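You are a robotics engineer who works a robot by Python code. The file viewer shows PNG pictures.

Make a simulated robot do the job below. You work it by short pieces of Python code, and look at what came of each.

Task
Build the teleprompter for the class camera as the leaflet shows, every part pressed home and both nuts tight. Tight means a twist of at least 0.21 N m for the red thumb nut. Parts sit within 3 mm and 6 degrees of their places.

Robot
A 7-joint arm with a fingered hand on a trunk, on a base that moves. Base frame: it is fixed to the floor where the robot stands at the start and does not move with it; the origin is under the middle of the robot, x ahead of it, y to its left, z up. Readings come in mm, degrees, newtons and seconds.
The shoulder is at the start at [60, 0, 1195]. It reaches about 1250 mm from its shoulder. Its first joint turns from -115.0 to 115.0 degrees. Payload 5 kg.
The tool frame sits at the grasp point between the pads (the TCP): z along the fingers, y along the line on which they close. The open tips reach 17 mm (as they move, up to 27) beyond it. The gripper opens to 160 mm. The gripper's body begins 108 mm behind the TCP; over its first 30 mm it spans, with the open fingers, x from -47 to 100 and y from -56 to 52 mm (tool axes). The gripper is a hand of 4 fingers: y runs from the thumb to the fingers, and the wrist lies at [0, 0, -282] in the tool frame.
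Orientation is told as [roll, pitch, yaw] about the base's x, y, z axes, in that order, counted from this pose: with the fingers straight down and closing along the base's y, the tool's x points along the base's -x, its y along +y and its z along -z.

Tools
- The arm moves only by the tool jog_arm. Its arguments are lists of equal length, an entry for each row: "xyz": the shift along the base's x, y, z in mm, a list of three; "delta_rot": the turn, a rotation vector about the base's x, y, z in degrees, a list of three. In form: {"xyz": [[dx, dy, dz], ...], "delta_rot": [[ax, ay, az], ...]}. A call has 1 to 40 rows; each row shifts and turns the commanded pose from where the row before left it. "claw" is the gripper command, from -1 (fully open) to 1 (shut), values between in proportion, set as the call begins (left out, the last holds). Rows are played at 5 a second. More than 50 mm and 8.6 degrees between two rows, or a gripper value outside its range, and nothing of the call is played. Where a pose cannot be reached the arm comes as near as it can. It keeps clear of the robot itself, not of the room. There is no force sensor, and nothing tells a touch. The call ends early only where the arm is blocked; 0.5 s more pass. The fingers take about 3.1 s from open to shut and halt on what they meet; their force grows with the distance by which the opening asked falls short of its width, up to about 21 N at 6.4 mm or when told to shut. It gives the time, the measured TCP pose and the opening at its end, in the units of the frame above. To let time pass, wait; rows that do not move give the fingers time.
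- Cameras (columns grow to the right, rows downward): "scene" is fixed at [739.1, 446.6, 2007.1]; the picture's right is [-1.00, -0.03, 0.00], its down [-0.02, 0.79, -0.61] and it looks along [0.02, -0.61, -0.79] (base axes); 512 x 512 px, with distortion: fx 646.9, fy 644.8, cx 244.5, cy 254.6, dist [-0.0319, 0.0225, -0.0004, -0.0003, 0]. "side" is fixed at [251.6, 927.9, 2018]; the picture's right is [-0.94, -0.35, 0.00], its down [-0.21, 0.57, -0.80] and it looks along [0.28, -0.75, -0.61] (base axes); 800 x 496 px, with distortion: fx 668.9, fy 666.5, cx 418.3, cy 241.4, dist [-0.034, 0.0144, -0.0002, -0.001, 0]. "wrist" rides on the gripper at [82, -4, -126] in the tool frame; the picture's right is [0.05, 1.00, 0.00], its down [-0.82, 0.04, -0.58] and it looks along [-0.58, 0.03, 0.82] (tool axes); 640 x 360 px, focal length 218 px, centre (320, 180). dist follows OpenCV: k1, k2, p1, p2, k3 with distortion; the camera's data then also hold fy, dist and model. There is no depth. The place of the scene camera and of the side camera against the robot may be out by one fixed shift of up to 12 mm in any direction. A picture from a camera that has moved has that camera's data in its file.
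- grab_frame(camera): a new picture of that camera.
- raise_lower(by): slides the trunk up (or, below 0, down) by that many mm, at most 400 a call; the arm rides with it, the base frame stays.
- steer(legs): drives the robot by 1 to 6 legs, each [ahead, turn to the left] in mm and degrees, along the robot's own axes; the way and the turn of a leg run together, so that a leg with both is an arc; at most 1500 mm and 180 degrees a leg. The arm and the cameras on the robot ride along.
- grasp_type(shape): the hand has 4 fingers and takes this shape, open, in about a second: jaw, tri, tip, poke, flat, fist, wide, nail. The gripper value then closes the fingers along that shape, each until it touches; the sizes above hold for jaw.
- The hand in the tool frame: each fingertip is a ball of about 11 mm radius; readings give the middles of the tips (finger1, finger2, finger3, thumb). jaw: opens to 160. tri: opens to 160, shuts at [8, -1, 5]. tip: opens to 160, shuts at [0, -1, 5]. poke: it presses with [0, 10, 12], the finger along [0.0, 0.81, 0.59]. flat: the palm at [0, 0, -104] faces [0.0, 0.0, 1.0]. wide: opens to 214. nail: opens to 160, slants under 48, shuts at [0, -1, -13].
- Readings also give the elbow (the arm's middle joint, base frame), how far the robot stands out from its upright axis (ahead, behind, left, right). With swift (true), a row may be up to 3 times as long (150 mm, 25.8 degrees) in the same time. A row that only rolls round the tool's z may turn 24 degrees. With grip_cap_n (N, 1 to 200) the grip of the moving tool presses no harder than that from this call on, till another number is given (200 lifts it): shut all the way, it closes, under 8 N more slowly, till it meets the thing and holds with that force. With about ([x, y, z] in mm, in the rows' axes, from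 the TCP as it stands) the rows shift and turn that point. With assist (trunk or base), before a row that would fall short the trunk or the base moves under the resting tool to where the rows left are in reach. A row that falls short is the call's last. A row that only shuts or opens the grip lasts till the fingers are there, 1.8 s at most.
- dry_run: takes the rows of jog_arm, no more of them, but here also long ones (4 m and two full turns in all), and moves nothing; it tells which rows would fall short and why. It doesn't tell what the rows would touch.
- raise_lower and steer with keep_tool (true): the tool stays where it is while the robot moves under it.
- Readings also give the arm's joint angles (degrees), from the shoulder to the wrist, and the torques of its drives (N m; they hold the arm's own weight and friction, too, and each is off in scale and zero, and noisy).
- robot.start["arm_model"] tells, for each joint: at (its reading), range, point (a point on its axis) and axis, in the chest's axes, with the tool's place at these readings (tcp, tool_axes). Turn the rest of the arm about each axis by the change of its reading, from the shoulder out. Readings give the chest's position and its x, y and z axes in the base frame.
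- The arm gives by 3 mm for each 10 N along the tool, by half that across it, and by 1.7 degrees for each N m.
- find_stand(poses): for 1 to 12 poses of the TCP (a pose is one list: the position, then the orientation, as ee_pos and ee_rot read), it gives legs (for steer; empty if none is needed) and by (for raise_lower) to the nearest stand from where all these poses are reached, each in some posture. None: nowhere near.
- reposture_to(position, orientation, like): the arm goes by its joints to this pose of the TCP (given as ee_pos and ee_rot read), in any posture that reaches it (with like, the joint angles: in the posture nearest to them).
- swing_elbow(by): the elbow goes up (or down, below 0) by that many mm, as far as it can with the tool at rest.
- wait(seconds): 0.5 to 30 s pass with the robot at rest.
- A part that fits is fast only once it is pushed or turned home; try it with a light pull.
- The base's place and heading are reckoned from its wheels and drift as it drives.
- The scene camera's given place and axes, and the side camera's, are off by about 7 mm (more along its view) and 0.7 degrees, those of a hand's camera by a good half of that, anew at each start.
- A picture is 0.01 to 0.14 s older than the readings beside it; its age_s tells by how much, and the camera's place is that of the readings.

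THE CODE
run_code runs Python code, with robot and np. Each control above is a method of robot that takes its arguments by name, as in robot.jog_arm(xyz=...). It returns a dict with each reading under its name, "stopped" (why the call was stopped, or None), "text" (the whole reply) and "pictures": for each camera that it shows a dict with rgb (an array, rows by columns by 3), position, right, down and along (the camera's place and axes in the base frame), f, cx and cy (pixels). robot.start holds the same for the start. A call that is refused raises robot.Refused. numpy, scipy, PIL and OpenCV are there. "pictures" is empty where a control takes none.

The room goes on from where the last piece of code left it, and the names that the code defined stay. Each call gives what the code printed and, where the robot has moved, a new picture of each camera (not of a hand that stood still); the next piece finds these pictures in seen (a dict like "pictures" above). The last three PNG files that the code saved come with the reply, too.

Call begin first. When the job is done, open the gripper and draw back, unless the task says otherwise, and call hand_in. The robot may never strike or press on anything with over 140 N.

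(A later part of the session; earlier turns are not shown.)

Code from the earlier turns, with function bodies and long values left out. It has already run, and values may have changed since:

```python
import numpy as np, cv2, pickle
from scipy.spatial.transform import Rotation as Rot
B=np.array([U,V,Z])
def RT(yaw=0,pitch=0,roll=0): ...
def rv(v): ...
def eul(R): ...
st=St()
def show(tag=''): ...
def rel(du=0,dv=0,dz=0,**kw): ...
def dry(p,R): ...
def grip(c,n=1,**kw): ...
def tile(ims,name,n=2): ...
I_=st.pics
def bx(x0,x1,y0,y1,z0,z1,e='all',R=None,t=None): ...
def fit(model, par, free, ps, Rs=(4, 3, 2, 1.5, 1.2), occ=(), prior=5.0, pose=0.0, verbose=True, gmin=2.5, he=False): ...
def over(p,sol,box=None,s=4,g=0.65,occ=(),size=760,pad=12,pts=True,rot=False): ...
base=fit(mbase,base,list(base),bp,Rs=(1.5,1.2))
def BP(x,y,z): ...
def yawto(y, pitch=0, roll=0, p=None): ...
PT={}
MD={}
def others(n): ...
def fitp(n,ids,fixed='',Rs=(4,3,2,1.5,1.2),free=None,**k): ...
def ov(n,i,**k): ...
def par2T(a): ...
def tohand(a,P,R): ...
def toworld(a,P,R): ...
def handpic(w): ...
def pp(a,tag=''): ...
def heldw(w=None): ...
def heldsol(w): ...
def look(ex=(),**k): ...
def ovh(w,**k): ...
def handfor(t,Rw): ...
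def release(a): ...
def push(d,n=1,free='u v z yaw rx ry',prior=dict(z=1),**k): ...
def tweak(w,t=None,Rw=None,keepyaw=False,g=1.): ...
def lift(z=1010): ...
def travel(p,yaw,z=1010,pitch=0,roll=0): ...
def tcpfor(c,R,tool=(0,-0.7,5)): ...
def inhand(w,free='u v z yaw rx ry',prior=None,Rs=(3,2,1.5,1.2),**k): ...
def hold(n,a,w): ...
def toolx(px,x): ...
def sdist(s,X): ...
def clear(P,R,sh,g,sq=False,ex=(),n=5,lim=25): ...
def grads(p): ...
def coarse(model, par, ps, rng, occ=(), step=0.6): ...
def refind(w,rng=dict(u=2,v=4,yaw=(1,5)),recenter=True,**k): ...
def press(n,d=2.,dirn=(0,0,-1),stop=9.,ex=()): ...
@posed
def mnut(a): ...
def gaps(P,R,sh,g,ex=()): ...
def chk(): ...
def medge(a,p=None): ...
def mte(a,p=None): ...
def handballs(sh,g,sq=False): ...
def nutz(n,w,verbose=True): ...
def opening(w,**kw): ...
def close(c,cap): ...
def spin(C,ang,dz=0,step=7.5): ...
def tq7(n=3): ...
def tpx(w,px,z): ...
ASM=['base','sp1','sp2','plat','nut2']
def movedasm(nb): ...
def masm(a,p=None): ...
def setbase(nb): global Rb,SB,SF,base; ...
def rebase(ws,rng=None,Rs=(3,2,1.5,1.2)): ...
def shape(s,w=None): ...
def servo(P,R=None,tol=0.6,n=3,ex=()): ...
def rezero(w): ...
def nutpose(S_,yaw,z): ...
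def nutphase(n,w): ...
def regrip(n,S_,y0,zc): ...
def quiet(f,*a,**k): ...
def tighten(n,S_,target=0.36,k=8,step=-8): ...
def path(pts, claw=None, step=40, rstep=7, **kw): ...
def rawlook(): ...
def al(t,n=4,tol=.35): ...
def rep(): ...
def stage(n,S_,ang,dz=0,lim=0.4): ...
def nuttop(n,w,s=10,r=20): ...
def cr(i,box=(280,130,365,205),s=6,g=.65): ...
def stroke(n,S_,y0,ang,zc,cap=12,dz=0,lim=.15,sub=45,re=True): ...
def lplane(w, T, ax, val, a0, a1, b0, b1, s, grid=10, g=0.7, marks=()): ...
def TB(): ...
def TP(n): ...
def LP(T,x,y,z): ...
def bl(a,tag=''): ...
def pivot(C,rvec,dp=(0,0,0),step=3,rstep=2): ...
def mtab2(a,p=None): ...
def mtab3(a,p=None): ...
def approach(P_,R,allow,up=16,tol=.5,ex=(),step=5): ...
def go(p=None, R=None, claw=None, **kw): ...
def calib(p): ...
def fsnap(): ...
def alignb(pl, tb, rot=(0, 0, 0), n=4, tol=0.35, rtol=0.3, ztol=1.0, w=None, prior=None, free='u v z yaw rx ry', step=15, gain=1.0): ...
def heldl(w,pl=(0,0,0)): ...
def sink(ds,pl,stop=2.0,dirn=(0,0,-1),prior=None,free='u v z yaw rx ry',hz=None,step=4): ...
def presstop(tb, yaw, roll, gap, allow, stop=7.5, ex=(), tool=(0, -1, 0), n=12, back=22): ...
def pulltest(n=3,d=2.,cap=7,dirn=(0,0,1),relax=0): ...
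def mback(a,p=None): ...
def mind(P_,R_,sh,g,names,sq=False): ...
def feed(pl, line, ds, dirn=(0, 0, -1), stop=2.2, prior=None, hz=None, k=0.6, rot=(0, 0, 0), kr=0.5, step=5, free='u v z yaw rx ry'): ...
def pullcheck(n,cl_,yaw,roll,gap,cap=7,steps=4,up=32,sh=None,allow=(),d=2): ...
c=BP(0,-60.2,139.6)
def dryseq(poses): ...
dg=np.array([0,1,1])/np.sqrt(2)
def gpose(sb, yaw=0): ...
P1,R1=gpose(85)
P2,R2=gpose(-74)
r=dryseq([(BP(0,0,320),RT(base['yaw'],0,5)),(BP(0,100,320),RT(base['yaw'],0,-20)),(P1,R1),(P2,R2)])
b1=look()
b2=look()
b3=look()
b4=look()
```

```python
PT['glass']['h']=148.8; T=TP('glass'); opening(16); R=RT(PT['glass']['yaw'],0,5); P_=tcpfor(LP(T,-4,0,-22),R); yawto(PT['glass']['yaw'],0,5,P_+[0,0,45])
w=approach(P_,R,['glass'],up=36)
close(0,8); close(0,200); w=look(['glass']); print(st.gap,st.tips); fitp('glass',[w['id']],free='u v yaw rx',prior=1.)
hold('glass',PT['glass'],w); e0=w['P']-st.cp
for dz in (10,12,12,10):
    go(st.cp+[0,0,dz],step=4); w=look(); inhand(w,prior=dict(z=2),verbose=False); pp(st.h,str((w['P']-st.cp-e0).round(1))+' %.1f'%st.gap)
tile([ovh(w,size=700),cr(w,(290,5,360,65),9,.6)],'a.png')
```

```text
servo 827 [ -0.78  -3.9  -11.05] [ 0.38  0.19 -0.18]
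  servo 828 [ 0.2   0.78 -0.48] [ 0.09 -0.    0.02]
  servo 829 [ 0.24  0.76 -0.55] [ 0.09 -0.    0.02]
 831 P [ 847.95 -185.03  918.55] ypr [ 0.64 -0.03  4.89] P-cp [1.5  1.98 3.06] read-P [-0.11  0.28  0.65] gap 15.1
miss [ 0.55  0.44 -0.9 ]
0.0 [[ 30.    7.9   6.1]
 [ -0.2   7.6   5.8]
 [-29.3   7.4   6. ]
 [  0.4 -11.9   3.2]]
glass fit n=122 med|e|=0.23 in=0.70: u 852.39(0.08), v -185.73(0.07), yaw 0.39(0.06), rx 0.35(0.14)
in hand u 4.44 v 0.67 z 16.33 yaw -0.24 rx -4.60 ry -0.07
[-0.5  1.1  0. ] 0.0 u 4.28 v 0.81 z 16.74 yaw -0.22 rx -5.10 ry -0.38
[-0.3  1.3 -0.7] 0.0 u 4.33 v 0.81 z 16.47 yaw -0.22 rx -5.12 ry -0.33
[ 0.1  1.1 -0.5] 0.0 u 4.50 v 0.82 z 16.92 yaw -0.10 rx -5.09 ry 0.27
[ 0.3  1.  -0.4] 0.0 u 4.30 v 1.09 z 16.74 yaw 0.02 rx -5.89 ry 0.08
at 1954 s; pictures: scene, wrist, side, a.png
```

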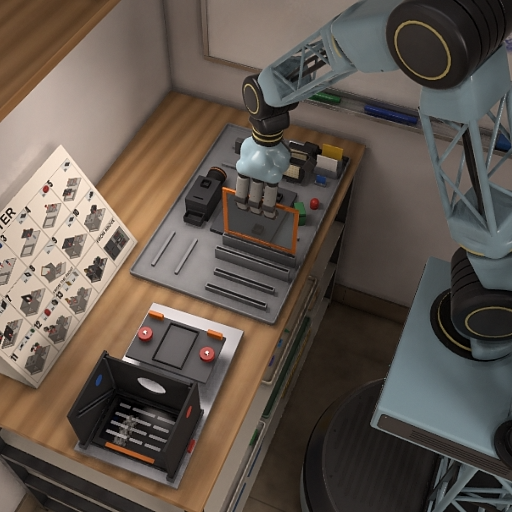

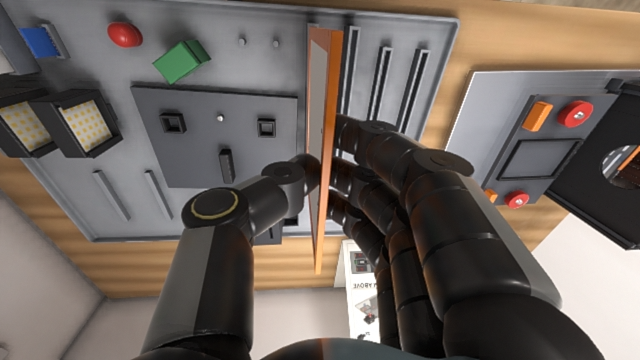

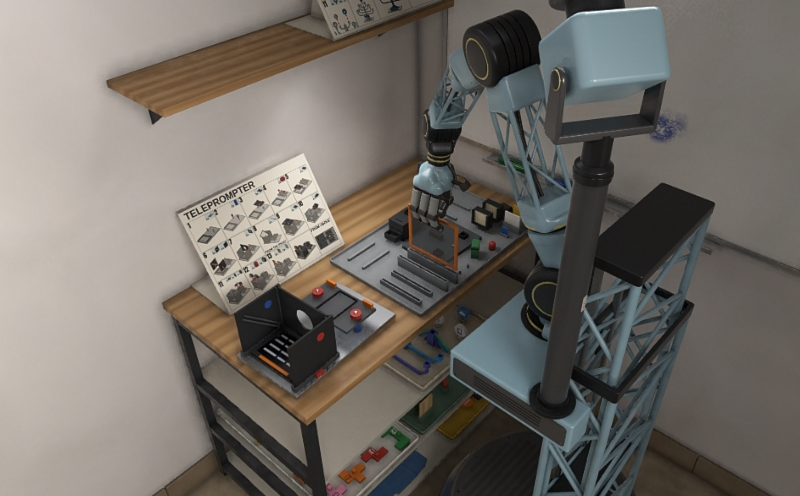

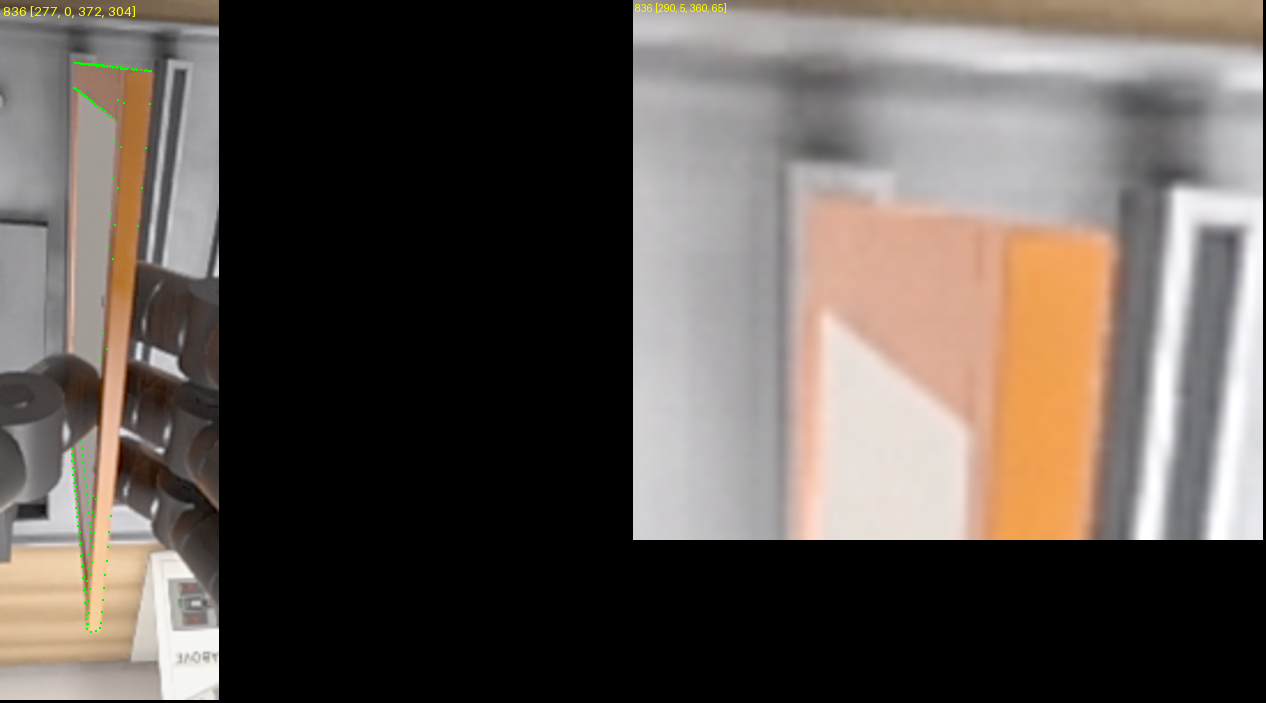

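```python
def mglass(a,p=None):
    t,Rr=par2T(a); k=dict(R=Rr,t=t); w_,t_,b,h=a['w'],a['t'],a['b'],a['h']
    return [bx(-w_,w_,-t_,t_,-b,0,**k),bx(-w_,-w_+b,-t_,t_,-h+b,-b,e='v',**k),bx(w_-b,w_,-t_,t_,-h+b,-b,e='v',**k),bx(-w_,w_,-t_,t_,-h,-h+b,**k)]
MD['glass']=mglass
go(st.cp+[0,10,60],step=10); st.allow=set(); go([865,0,1105],step=20); yawto(base['yaw'],0,5.5,BP(-4,-20,310)); go(BP(-4,80,305),step=20)
pr=dict(u=.6,v=1.,z=.6,yaw=1.,rx=3,ry=.6); GB=(0,0,-148.8)
w=look(); inhand(w,prior=pr); print(heldl(w,GB)); ex_=TB()[1][:,0]
for k in range(3):
    l,r=heldl(w,GB); st.w=w; pivot(BP(*l),ex_*-14,step=20,rstep=4); w=look()
    h=coarse(mglass,st.h,[handpic(w)],dict(rx=(.5,6),v=1.5)) if False else None
    best=coarse(mglass,st.h,[handpic(w)],dict(rx=(.4,5),v=2)); st.h=best; st.h0=dict(best); inhand(w,prior=pr); print(heldl(w,GB),st.gap); show()
s,d=fsnap()
tile([ovh(w,size=600),over(s,heldsol(w)+MD['red'](PT['red'])+MD['blue'](PT['blue']),g='auto',size=600),over(d,heldsol(w)+MD['red'](PT['red'])+MD['blue'](PT['blue']),g='auto',size=600)],'a.png',n=3)
```

```text
fit n=169 med|e|=0.23 in=0.67: u 4.64(0.08), v 1.26(0.07), z 16.24(0.30), yaw -0.33(0.05), rx -6.13(0.08), ry -0.24(0.08)
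(array([  3.25,  80.5 , 176.33]), array([-1.17, -0.51, -0.54]))
fit n=178 med|e|=0.23 in=0.66: u 4.53(0.09), v 1.19(0.07), z 16.03(0.30), yaw -0.17(0.05), rx -6.72(0.06), ry -0.36(0.09)
(array([  4.65,  79.68, 176.16]), array([-15.41,  -0.83,  -0.32])) 0.0
 p [ 880.29  423.93 1098.3 ] ypr [ 3.4 -0.5 -8.6] err [1.99 4.04 2.46] gap 0.0 q [-59.8  29.7 -19.4  84.    2.5  72.8 -52.4] tq [ -1.59 -36.54  -3.52 -15.33  -0.69   0.81  -0.17]
fit n=187 med|e|=0.25 in=0.66: u 4.07(0.07), v 1.09(0.07), z 15.99(0.39), yaw -0.09(0.06), rx -6.96(0.07), ry -0.01(0.08)
(array([  2.62,  77.18, 177.95]), array([-29.91,  -0.44,  -0.29])) 0.0
 p [ 878.47  452.21 1088.4 ] ypr [  3.4  -0.5 -22.9] err [1.95 3.03 3.89] gap 0.0 q [-63.8  39.  -20.6  72.5  -4.4  85.6 -47.2] tq [ -1.64 -40.81  -4.24 -14.5   -1.24   1.23  -0.22]
fit n=185 med|e|=0.24 in=0.72: u 4.17(0.08), v 0.84(0.06), z 16.06(0.38), yaw 0.13(0.05), rx -5.78(0.06), ry 0.04(0.09)
(array([  3.03,  79.23, 176.04]), array([-42.51,  -0.24,   0.24])) 0.0
 p [ 877.66  476.36 1068.4 ] ypr [  3.7  -0.3 -36.7] err [2.67 2.01 2.53] gap 0.0 q [-66.   49.5 -21.7  60.4  -9.7  98.3 -45.7] tq [ -1.08 -45.56  -4.8  -14.3   -1.57   1.7   -0.26]
at 1968 s; pictures: scene, wrist, side, a.png
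```

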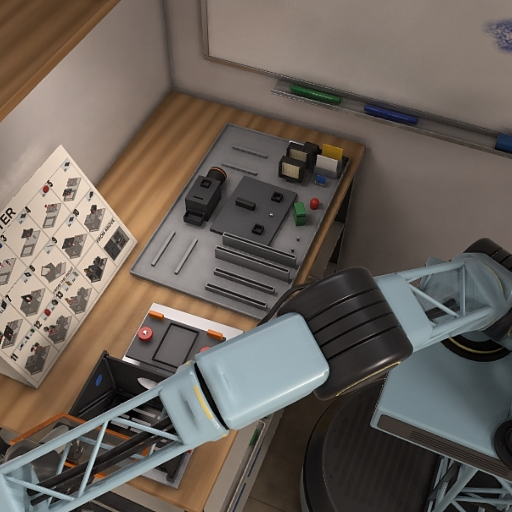

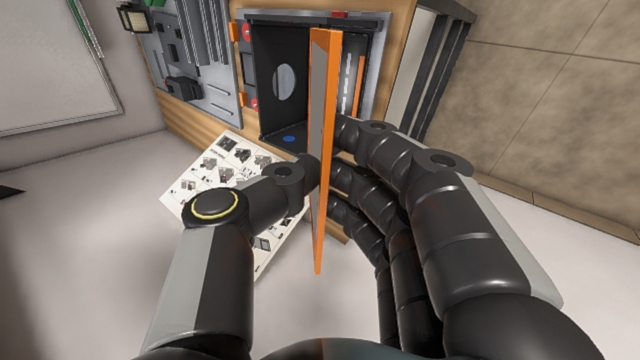

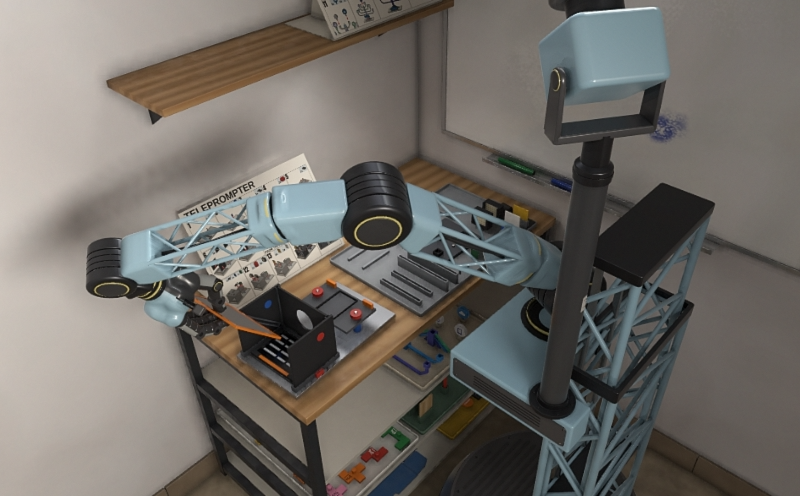

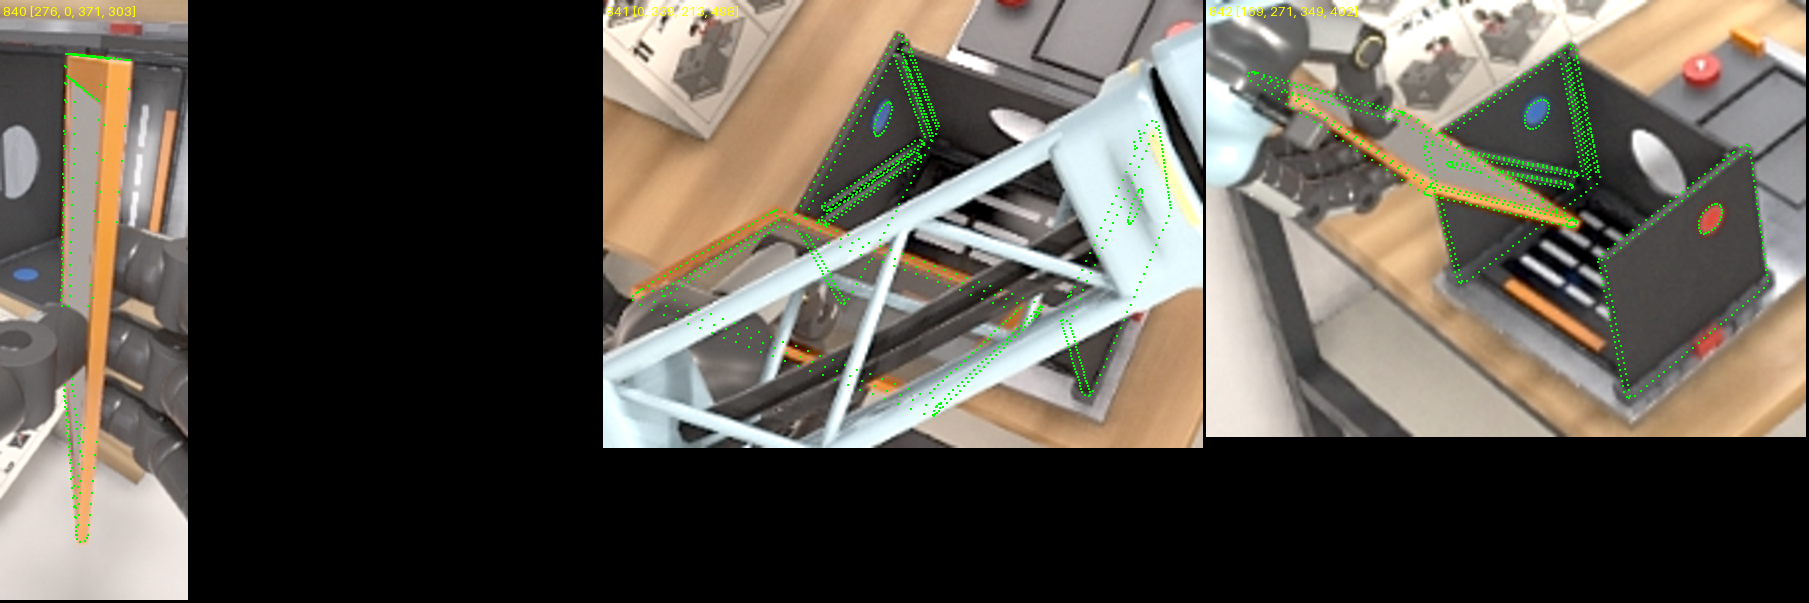

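```python
pr=dict(u=.6,v=.6,z=.6,yaw=.6,rx=1.5,ry=.4)
w=alignb(GB,(0,82,148.3),rot=(-45,0,0),w=w,n=5,prior=pr,step=8)
s,d=fsnap(); pp(st.h); show()
sol=heldsol(w)+MD['red'](PT['red'])+MD['blue'](PT['blue'])
tile([cr(w,(285,5,355,65),8,.5),over(w,sol,g='auto',size=560,box=(285,5,355,65)),over(d,sol,g='auto',size=560,box=(210,285,310,365))],'a.png',n=3)
```

```text
ab 840 e [ -3.03   2.77 -27.74] r [-2.49  0.13 -0.31] hz 16.1 0.0
  ab 843 e [ 0.64 -1.   -0.58] r [-0.05  0.02  0.24] hz 16.0 0.0
  ab 844 e [ 0.11 -0.38 -0.39] r [-0.06 -0.08 -0.23] hz 16.1 0.0
  ab 845 e [-0.05 -0.65 -0.04] r [ 0.01 -0.06 -0.26] hz 16.1 0.0
  ab 846 e [ 0.04  1.35 -0.06] r [0.41 0.14 0.32] hz 16.1 0.0
  ab 847 e [ 0.26 -0.55  0.86] r [-0.1  -0.08  0.28] hz 16.1 0.0
 u 4.25 v 0.81 z 16.06 yaw 0.11 rx -5.70 ry 0.08
 p [ 874.08  484.41 1036.  ] ypr [  3.1   0.  -39.1] err [1.23 4.14 2.37] gap 0.0 q [-66.2  52.9 -21.3  58.9 -10.   99.  -44.3] tq [ -1.81 -46.48  -5.69 -14.52  -1.55   1.86  -0.26]
at 1974 s; pictures: scene, wrist, side, a.png
```

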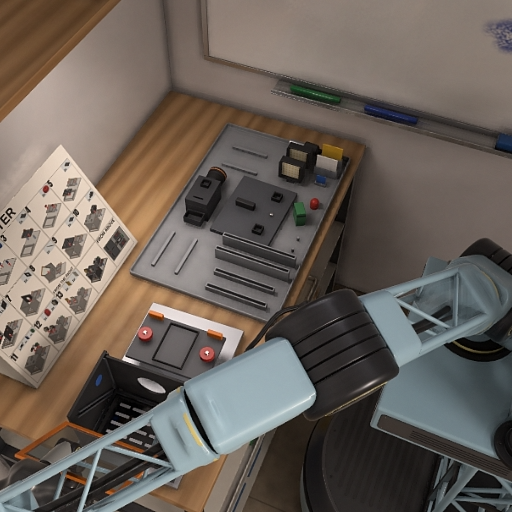

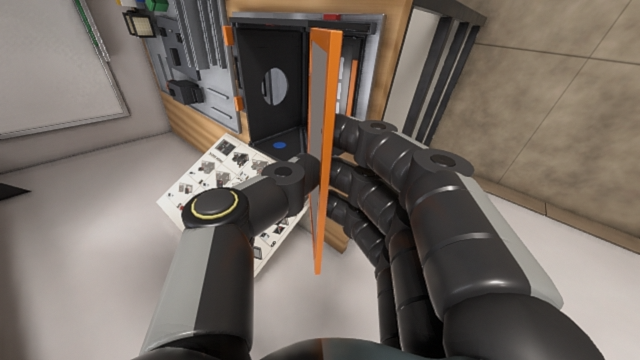

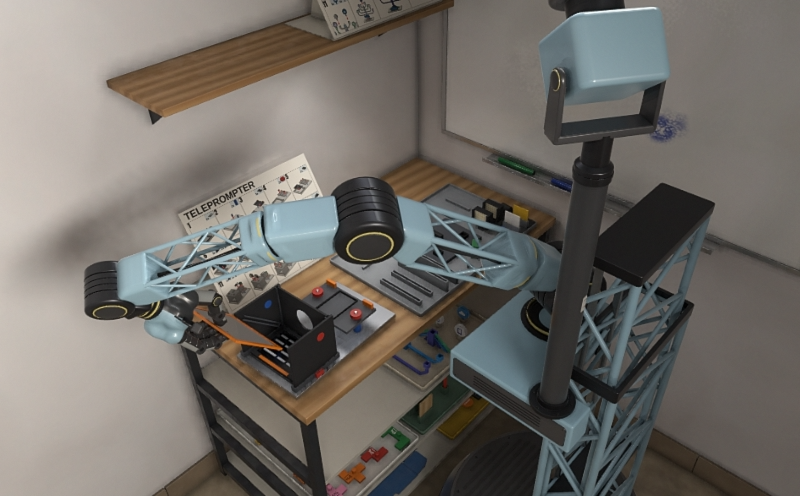

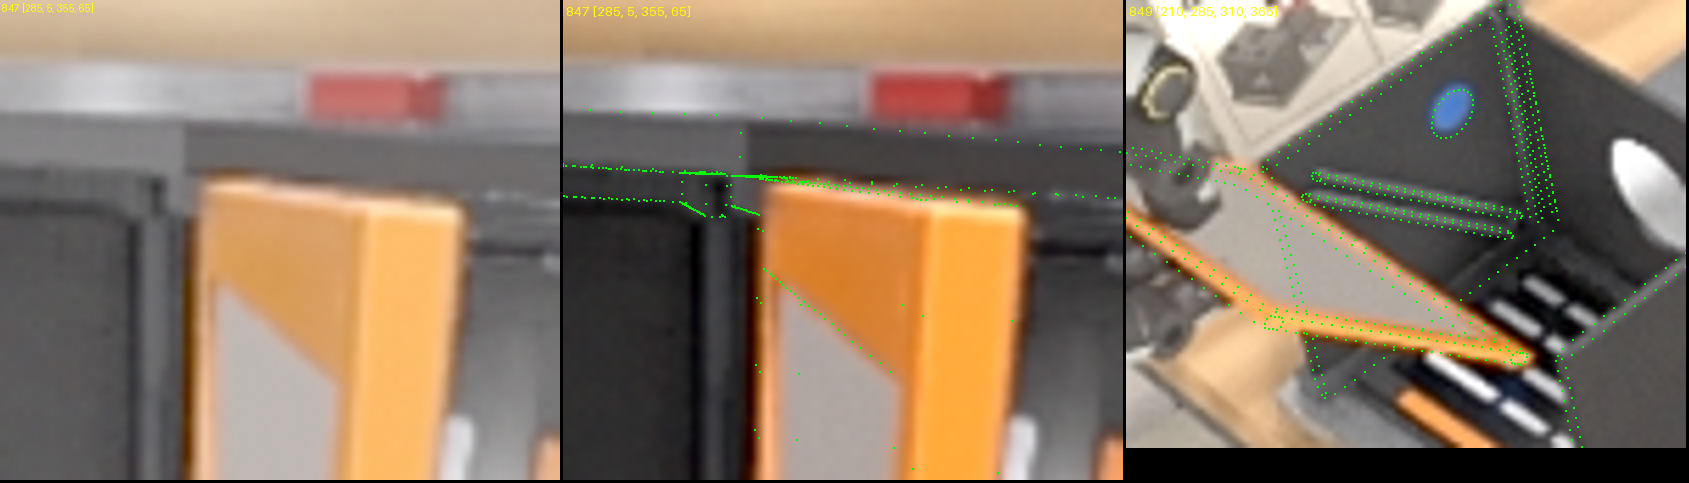

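```python
w=feed(GB,(0.2,0,66.3),[5,4,3,3,3,3],dirn=(0,-1,-1),stop=1.8,prior=pr,hz=18,rot=(-45,0,0),k=.5,kr=.3,step=4)
tile([cr(w,(285,5,355,65),8,.5),over(w,heldsol(w)+MD['red'](PT['red']),g='auto',size=560,box=(285,5,355,65))],'a.png',n=3)
```

```text
850 pt [  0.6  78.9 144.5] rot [-44.8  -0.    0.2] give [0.  0.1 0.5] hz 16.0 0.0 [-46.57 -14.57]
851 pt [ -0.2  75.7 141.9] rot [-44.8   0.    0.2] give [-0.5 -0.3  0.6] hz 16.1 0.0 [-45.83 -14.49]
852 pt [  1.1  74.5 139.6] rot [-44.8  -0.1   0.3] give [0.3 0.6 0.5] hz 16.0 0.0 [-46.44 -13.68]
853 pt [ -0.6  71.7 138.5] rot [-45.3  -0.   -0.3] give [-0.3  0.9  0.5] hz 16.0 0.0 [-45.59 -13.8 ]
854 pt [ -0.7  68.7 136.4] rot [-45.3  -0.   -0.3] give [-0.7  0.   0.6] hz 16.0 0.0 [-45.35 -13.79]
855 pt [  0.2  67.3 133.5] rot [-45.    0.1   0. ] give [-0.4  0.1  0.3] hz 16.1 0.0 [-45.64 -14.38]
at 1982 s; pictures: scene, wrist, side, a.png
```

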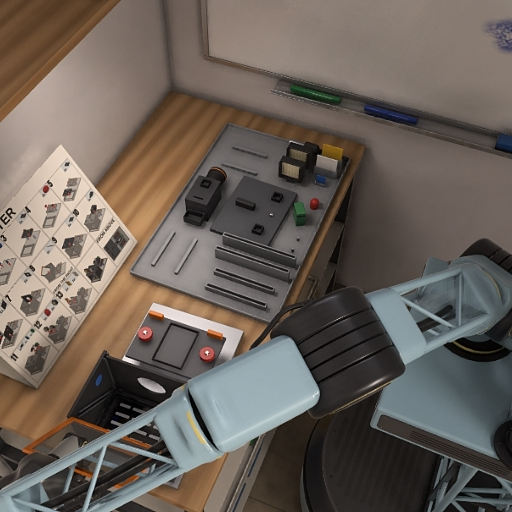

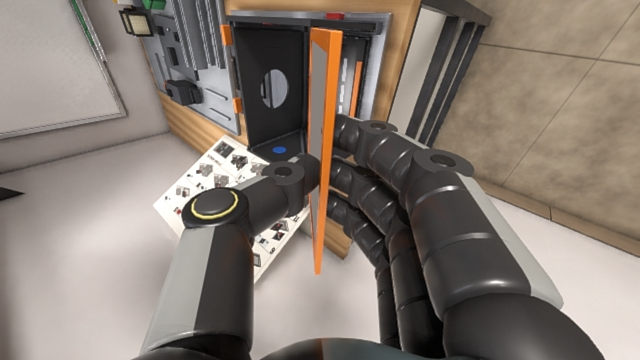

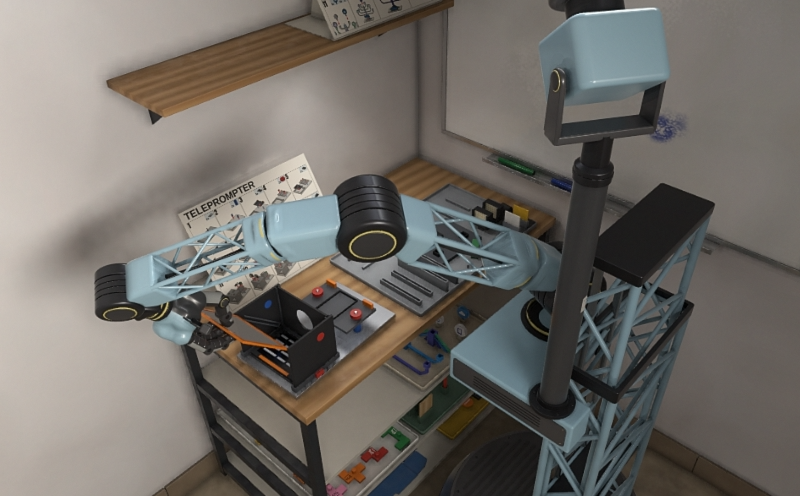

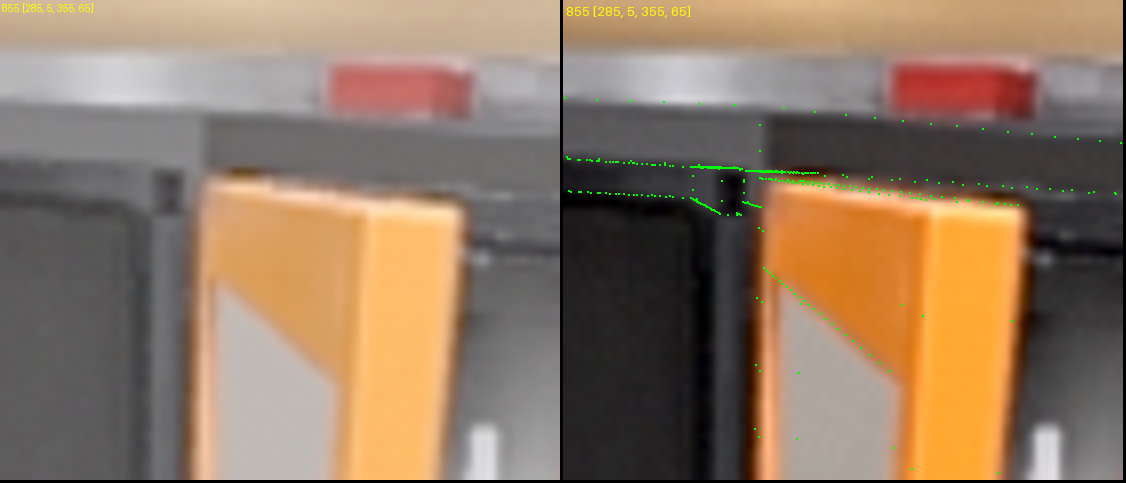

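```python
w=feed(GB,(0.1,0,66.3),[6,5,4,3,3,3,3,4,5],dirn=(0,-1,-1),stop=1.8,prior=pr,hz=18,rot=(-45,0,0),k=.5,kr=.3,step=4)
s,d=fsnap(); sol=heldsol(w)+MD['red'](PT['red'])+MD['blue'](PT['blue'])
tile([cr(w,(285,5,355,65),8,.5),cr(w,(280,120,350,180),8,.5),cr(d,(225,290,300,360),7,.5)],'a.png',n=3)
```

```text
856 pt [ -0.9  62.8 130. ] rot [-45.    0.1   0.1] give [-1.  -0.3  0.8] hz 16.0 0.0 [-45.53 -13.89]
857 pt [  0.5  58.9 126.3] rot [-45.1   0.3   0.1] give [ 0.3 -0.8  0.7] hz 16.1 0.0 [-45.27 -14.32]
858 pt [  0.2  56.2 122.7] rot [-45.    0.2   0.1] give [ 0.1 -1.   0.4] hz 16.0 0.0 [-45.25 -13.12]
859 pt [ -0.2  55.1 121.2] rot [-45.    0.2   0.1] give [-0.1 -0.   1. ] hz 16.1 0.0 [-45.65 -14.33]
860 pt [  0.1  52.4 119.2] rot [-45.1  -0.1   0. ] give [-0.5 -0.4  0.8] hz 16.1 0.0 [-44.78 -13.82]
861 pt [  0.2  49.9 117.1] rot [-45.4  -0.2   0. ] give [-0.5 -0.4  0.5] hz 16.1 0.0 [-44.6  -13.72]
862 pt [  0.5  47.6 115.2] rot [-45.7   0.   -0.1] give [ 0.2 -0.1  0. ] hz 16.2 0.0 [-45.29 -13.99]
863 pt [  0.1  45.  112.3] rot [-45.4  -0.1  -0.1] give [-0.2 -0.2  0.6] hz 16.0 0.0 [-44.42 -13.79]
864 pt [  0.8  40.3 107.9] rot [-45.2  -0.2  -0.1] give [ 0.4 -1.7  0.2] hz 16.0 0.0 [-44.08 -14.2 ]
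at 1992 s; pictures: scene, wrist, side, a.png
```

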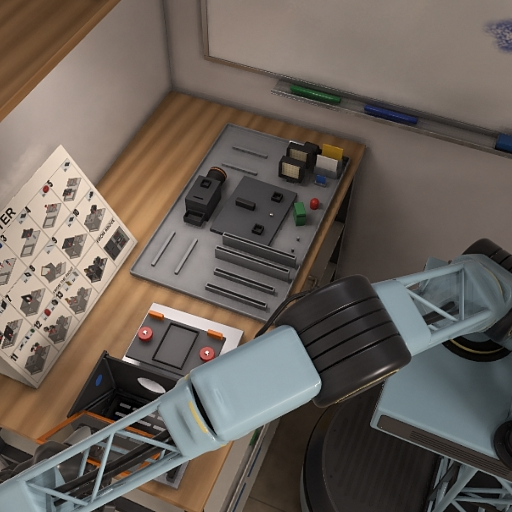

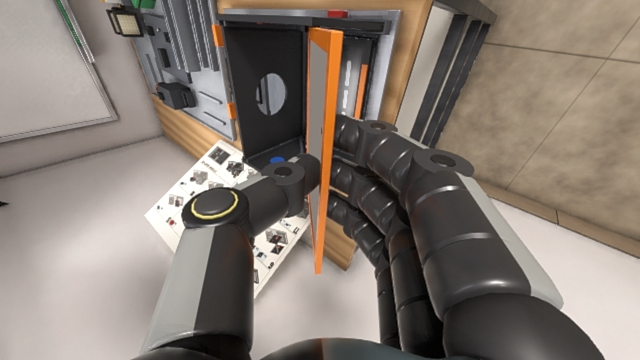

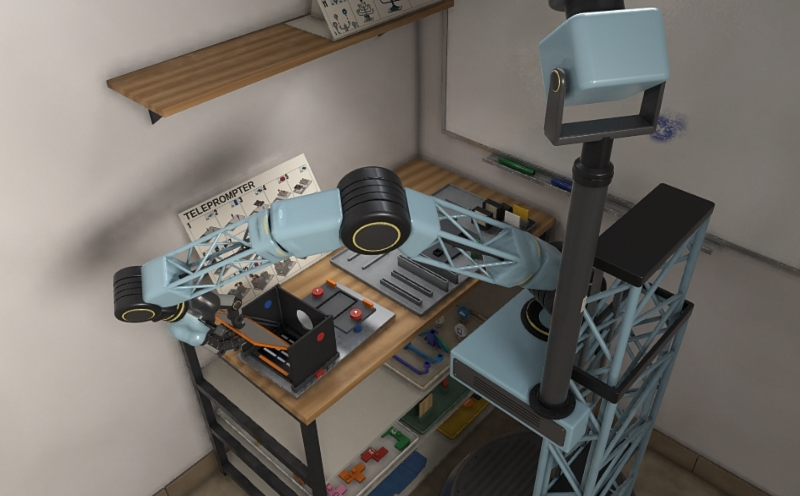

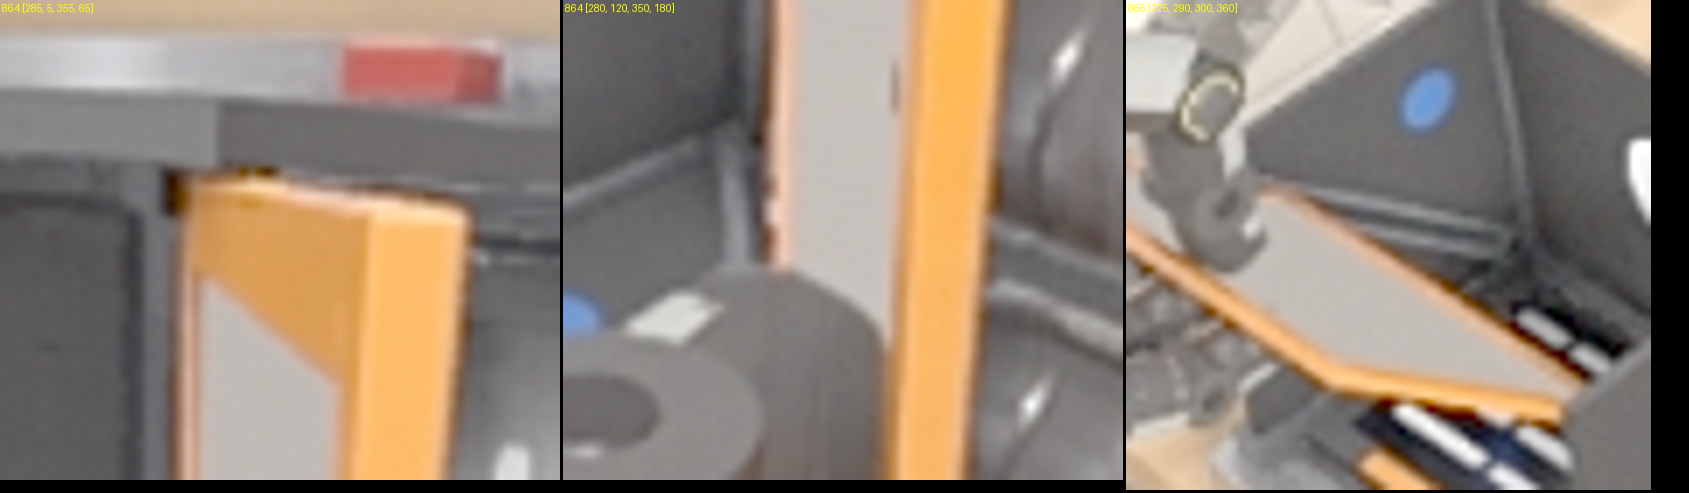

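```python
w=feed(GB,(0.1,0,66.8),[8,10,12,12,12,12,12,12,12,8,6,4,3],dirn=(0,-1,-1),stop=2.0,prior=pr,hz=18,rot=(-45,0,0),k=.5,kr=.5,step=4)
s,d=fsnap(); sol=heldsol(w)+MD['red'](PT['red'])+MD['blue'](PT['blue'])
tile([cr(w,(285,5,355,65),8,.5),cr(s,(60,345,205,480),4,.5),cr(d,(225,280,345,385),5,.5)],'a.png',n=3)
```

```text
867 pt [ -0.   34.5 102. ] rot [-45.3  -0.1  -0.1] give [-0.6 -0.  -0.5] hz 16.0 0.0 [-44.52 -13.93]
868 pt [-0.4 28.4 95.9] rot [-45.    0.1  -0.1] give [-0.7  0.3  0.8] hz 16.2 0.0 [-43.88 -13.42]
869 pt [-0.1 19.6 87.2] rot [-45.3  -0.1  -0. ] give [-0.9  0.4  0.4] hz 16.1 0.0 [-44.33 -12.95]
870 pt [-0.  11.2 79. ] rot [-45.4   0.1  -0.1] give [-0.6  0.6  0.5] hz 16.0 0.0 [-43.27 -13.21]
871 pt [ 0.1  2.4 70.3] rot [-45.5   0.1  -0.1] give [-0.5  0.7  0.1] hz 16.0 0.0 [-43.13 -13.44]
872 pt [-0.  -6.6 61.2] rot [-45.    0.1  -0.2] give [-0.3 -0.7  0.4] hz 16.0 0.0 [-44.51 -13.04]
873 pt [  0.9 -14.6  53.4] rot [-45.2  -0.3  -0.1] give [-0.2 -0.5  1.1] hz 16.0 0.0 [-42.51 -12.15]
874 pt [  0.1 -23.4  44.9] rot [-45.2  -0.1  -0.1] give [-0.4 -0.8  1.1] hz 16.0 0.0 [-43.56 -12.24]
875 pt [  0.1 -31.9  36.1] rot [-45.2   0.1  -0. ] give [-0.1 -1.   1. ] hz 16.1 0.0 [-42.39 -13.09]
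876 pt [ -0.1 -37.9  30.1] rot [-45.4   0.3   0.1] give [-0.2 -1.3  0.6] hz 16.0 0.0 [-42.32 -12.72]
877 pt [  0.  -41.2  25.6] rot [-45.3   0.2   0.1] give [ 0.  -0.7  0.6] hz 16.1 0.0 [-41.91 -12.59]
878 pt [ -0.9 -41.7  25.3] rot [-45.3   0.5  -0. ] give [-0.1  2.   2.9] hz 16.0 0.0 [-38.39  -8.76]
at 2010 s; pictures: scene, wrist, side, a.png
```

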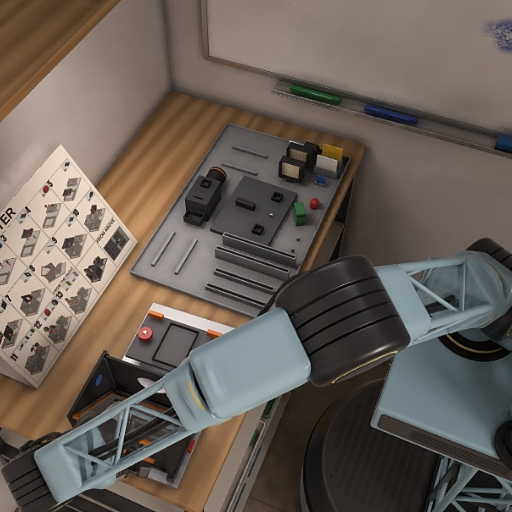

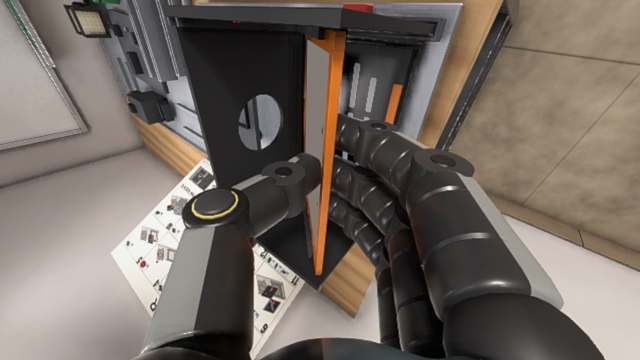

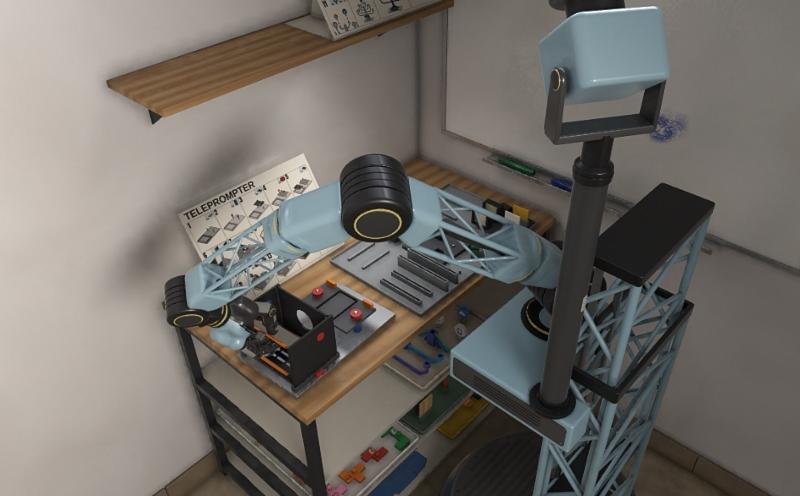

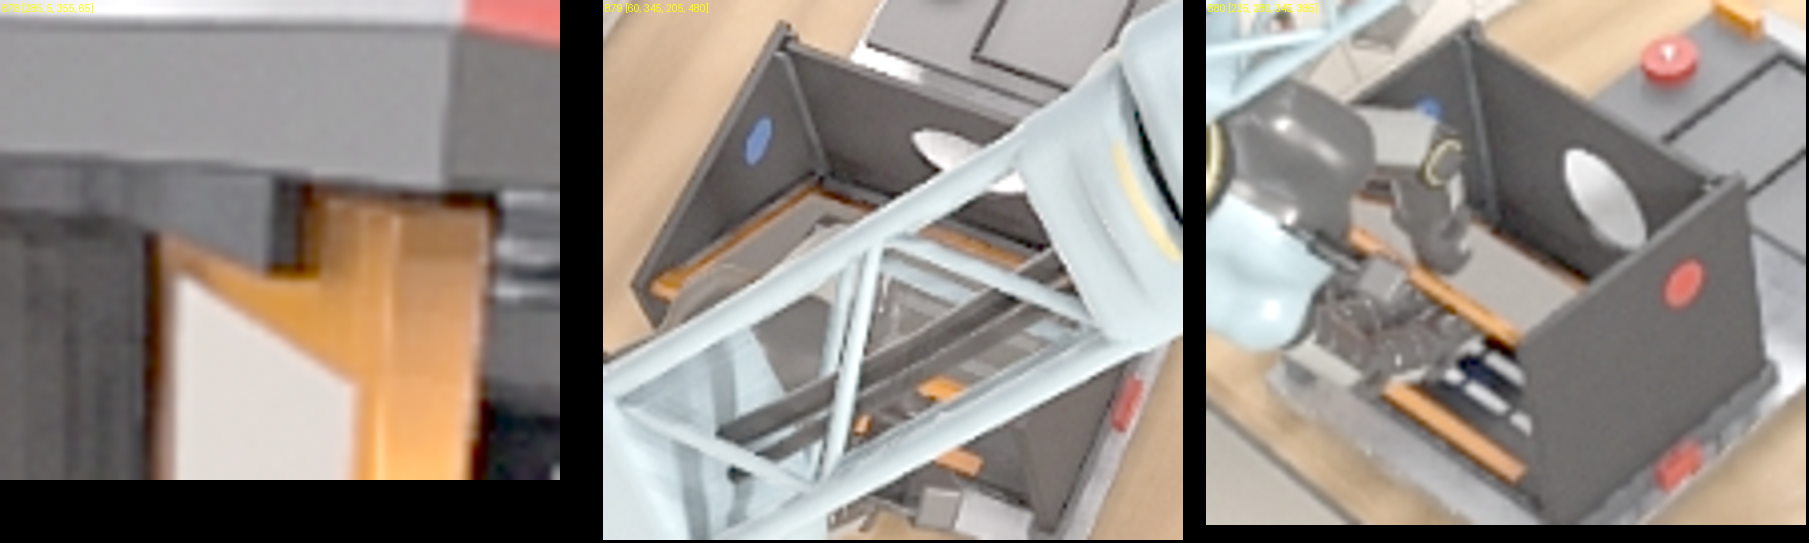

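```python
dw=TB()[1]@(-dg); print(w['tp']-w['P'])
for i in range(2):
    go(st.cp+dw*1.2,step=3); w=look(); inhand(w,prior=dict(pr,z=1.5),verbose=False); print(heldl(w,GB),'give %.1f'%(-(w['P']-st.cp-st.e0)@dw),w['tp']-w['P'],st.h['z'])
go(st.cp-dw*5.5,step=3); grip(1,grip_cap_n=7); w=look(); e0=w['P']-st.cp; ws=[w]
for i in range(4):
    go(st.cp-dw*1.7,step=3); w=look(); ws.append(w); st.h0=dict(st.h); inhand(w,prior=dict(pr,z=3),verbose=False); print(heldl(w,GB),'give %.1f'%(-(w['P']-st.cp-e0)@dw),w['tp']-w['P'],st.h['z'],st.tq[[1,3]])
tile([cr(x,(295,235,345,295),5,.5) for x in ws],'a.png',n=5)
```

```text
[-0.04 -0.65  1.53]
(array([ -0.04, -41.13,  25.89]), array([-45.17,   0.2 ,   0.16])) give 4.7 [-0.12 -0.73  1.5 ] 16.781493734122616
(array([  0.17, -41.04,  26.09]), array([-45.23,   0.05,  -0.01])) give 5.8 [-0.07 -0.72  1.58] 17.123336443452498
(array([ -0.57, -40.23,  27.15]), array([-45.11,   0.44,   0.01])) give -1.0 [-0.04  0.29  1.27] 17.022049533170794 [-42.45 -12.18]
(array([ -1.72, -38.57,  28.92]), array([-45.01,   0.84,  -0.19])) give -0.7 [-0.12  0.17  0.11] 17.419035718600735 [-41.6  -12.35]
(array([ -1.78, -37.27,  30.3 ]), array([-45.  ,   0.76,  -0.12])) give -0.5 [-1.57  0.23 -0.02] 17.4094248537074 [-42.63 -12.54]
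(array([ -2.22, -36.68,  31.48]), array([-45.38,   1.08,  -0.18])) give -0.8 [ 0.05 -0.36  0.81] 17.281571848952844 [-42.62 -12.98]
at 2018 s; pictures: scene, wrist, side, a.png
```

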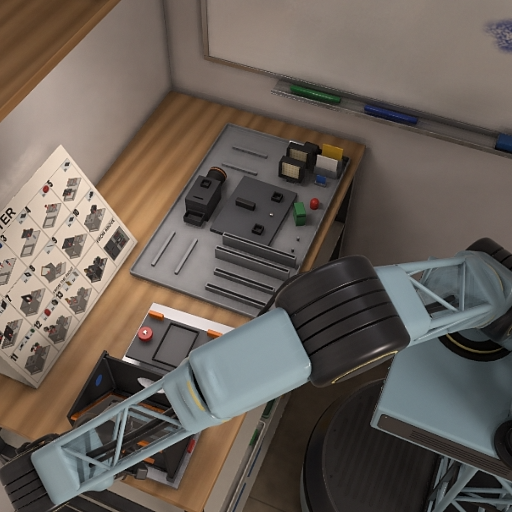

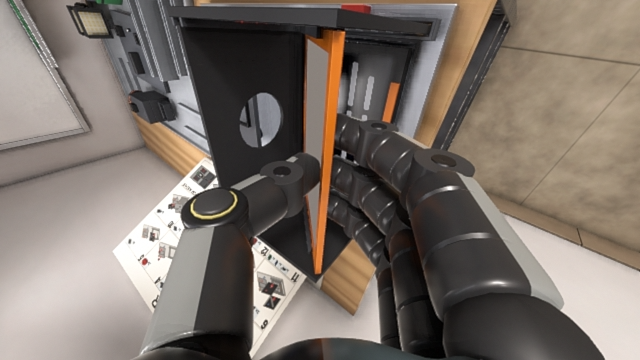

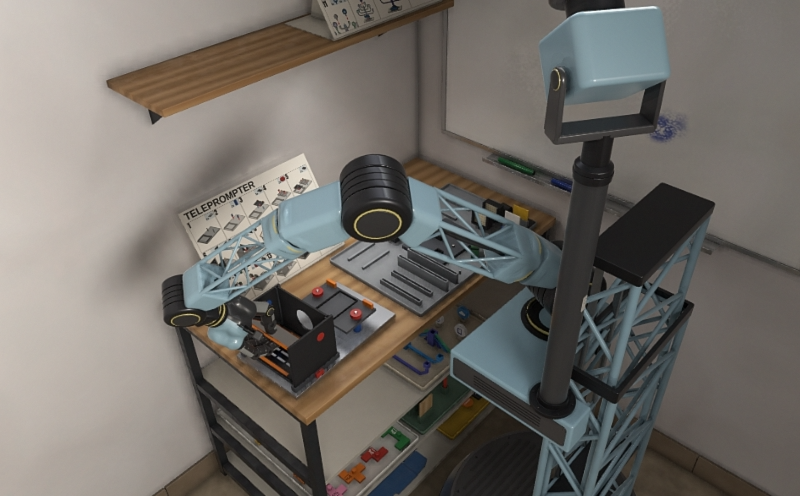

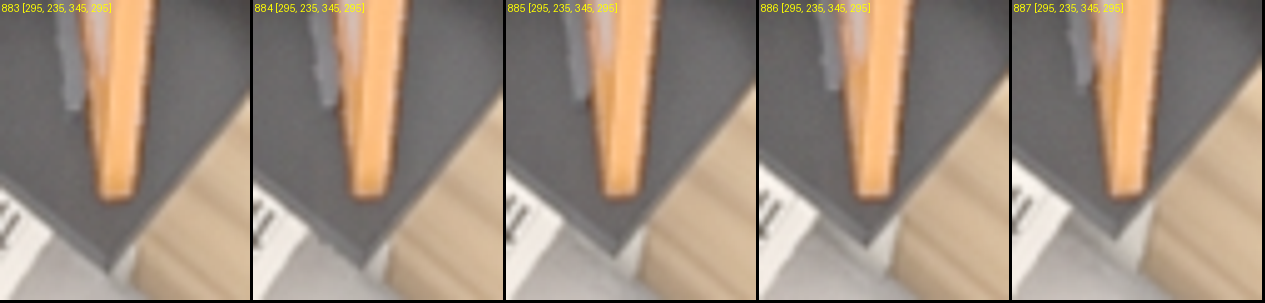

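```python
grip(1,grip_cap_n=200); st.w=look(); w=st.w; e0=w['P']-st.cp
for i in range(8):
    go(st.cp+dw*(3 if i<2 else 1.6),step=3); w=look(); inhand(w,prior=dict(pr,z=1.5),verbose=False); g=-(w['P']-st.cp-e0)@dw; print(heldl(w,GB),'give %.1f'%g,st.h['z'])
    if g>4.8: break
a=heldw(w); go(st.cp-dw*3.5,step=3); opening(22,grip_cap_n=200); release(a); st.allow={'glass'}; go(st.cp-dw*50,step=8); st.allow=set(); ASM.append('glass')
go(st.cp+[0,0,60]); yawto(base['yaw'],0,0,BP(0,60,230)); opening(140)
yawto(base['yaw'],0,0,BP(50,-20,172)); g1=look(['glass'])
yawto(base['yaw']-90,0,0,BP(0,-70,172)); g2=look(['glass'])
a=fit(mglass,PT['glass'],'u v z yaw rx ry',[g1,g2],occ=others('glass')); PT['glass']=a; bl(a); tc,Rc_=par2T(a); print(TB()[1].T@(tc+Rc_@np.array(GB)-TB()[0]))
tile([lplane(g1,TB(),0,83,-70,-10,0,60,10,5),lplane(g2,TB(),0,83,-70,-10,0,60,10,5)],'a.png')
tile([lplane(I_[719],TB(),0,83,-70,-10,0,60,8,5),lplane(I_[720],TB(),0,83,-70,-10,0,60,8,5),lplane(I_[721],TB(),0,83,-70,-10,0,60,8,5)],'b.png',n=3)
```

```text
(array([ -2.01, -37.46,  30.77]), array([-45.39,   1.04,   0.  ])) give 0.8 18.414901306539925
(array([ -2.27, -40.48,  27.61]), array([-45.39,   1.08,  -0.02])) give -0.5 18.43279022566606
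(array([ -2.19, -40.6 ,  27.54]), array([-45.38,   1.09,   0.07])) give 0.9 18.408860930132178
(array([ -2.48, -40.45,  27.82]), array([-45.28,   1.17,   0.03])) give 2.3 18.939521439678444
(array([ -2.41, -40.33,  28.01]), array([-45.26,   1.12,   0.01])) give 3.9 19.137009777555793
(array([ -2.23, -40.34,  27.83]), array([-45.23,   1.02,   0.03])) give 5.3 19.228987618603018
fit n=293 med|e|=0.21 in=0.77: u 883.69(0.31), v 371.94(0.17), z 927.93(0.28), yaw 2.95(0.16), rx -44.50(0.12), ry -2.87(0.12)
 local [ -1.54  62.95 133.39] rot [-44.59  -0.37  -0.51]
[ -1.17 -41.51  27.42]
at 2040 s; pictures: scene, wrist, side, a.png, b.png
```

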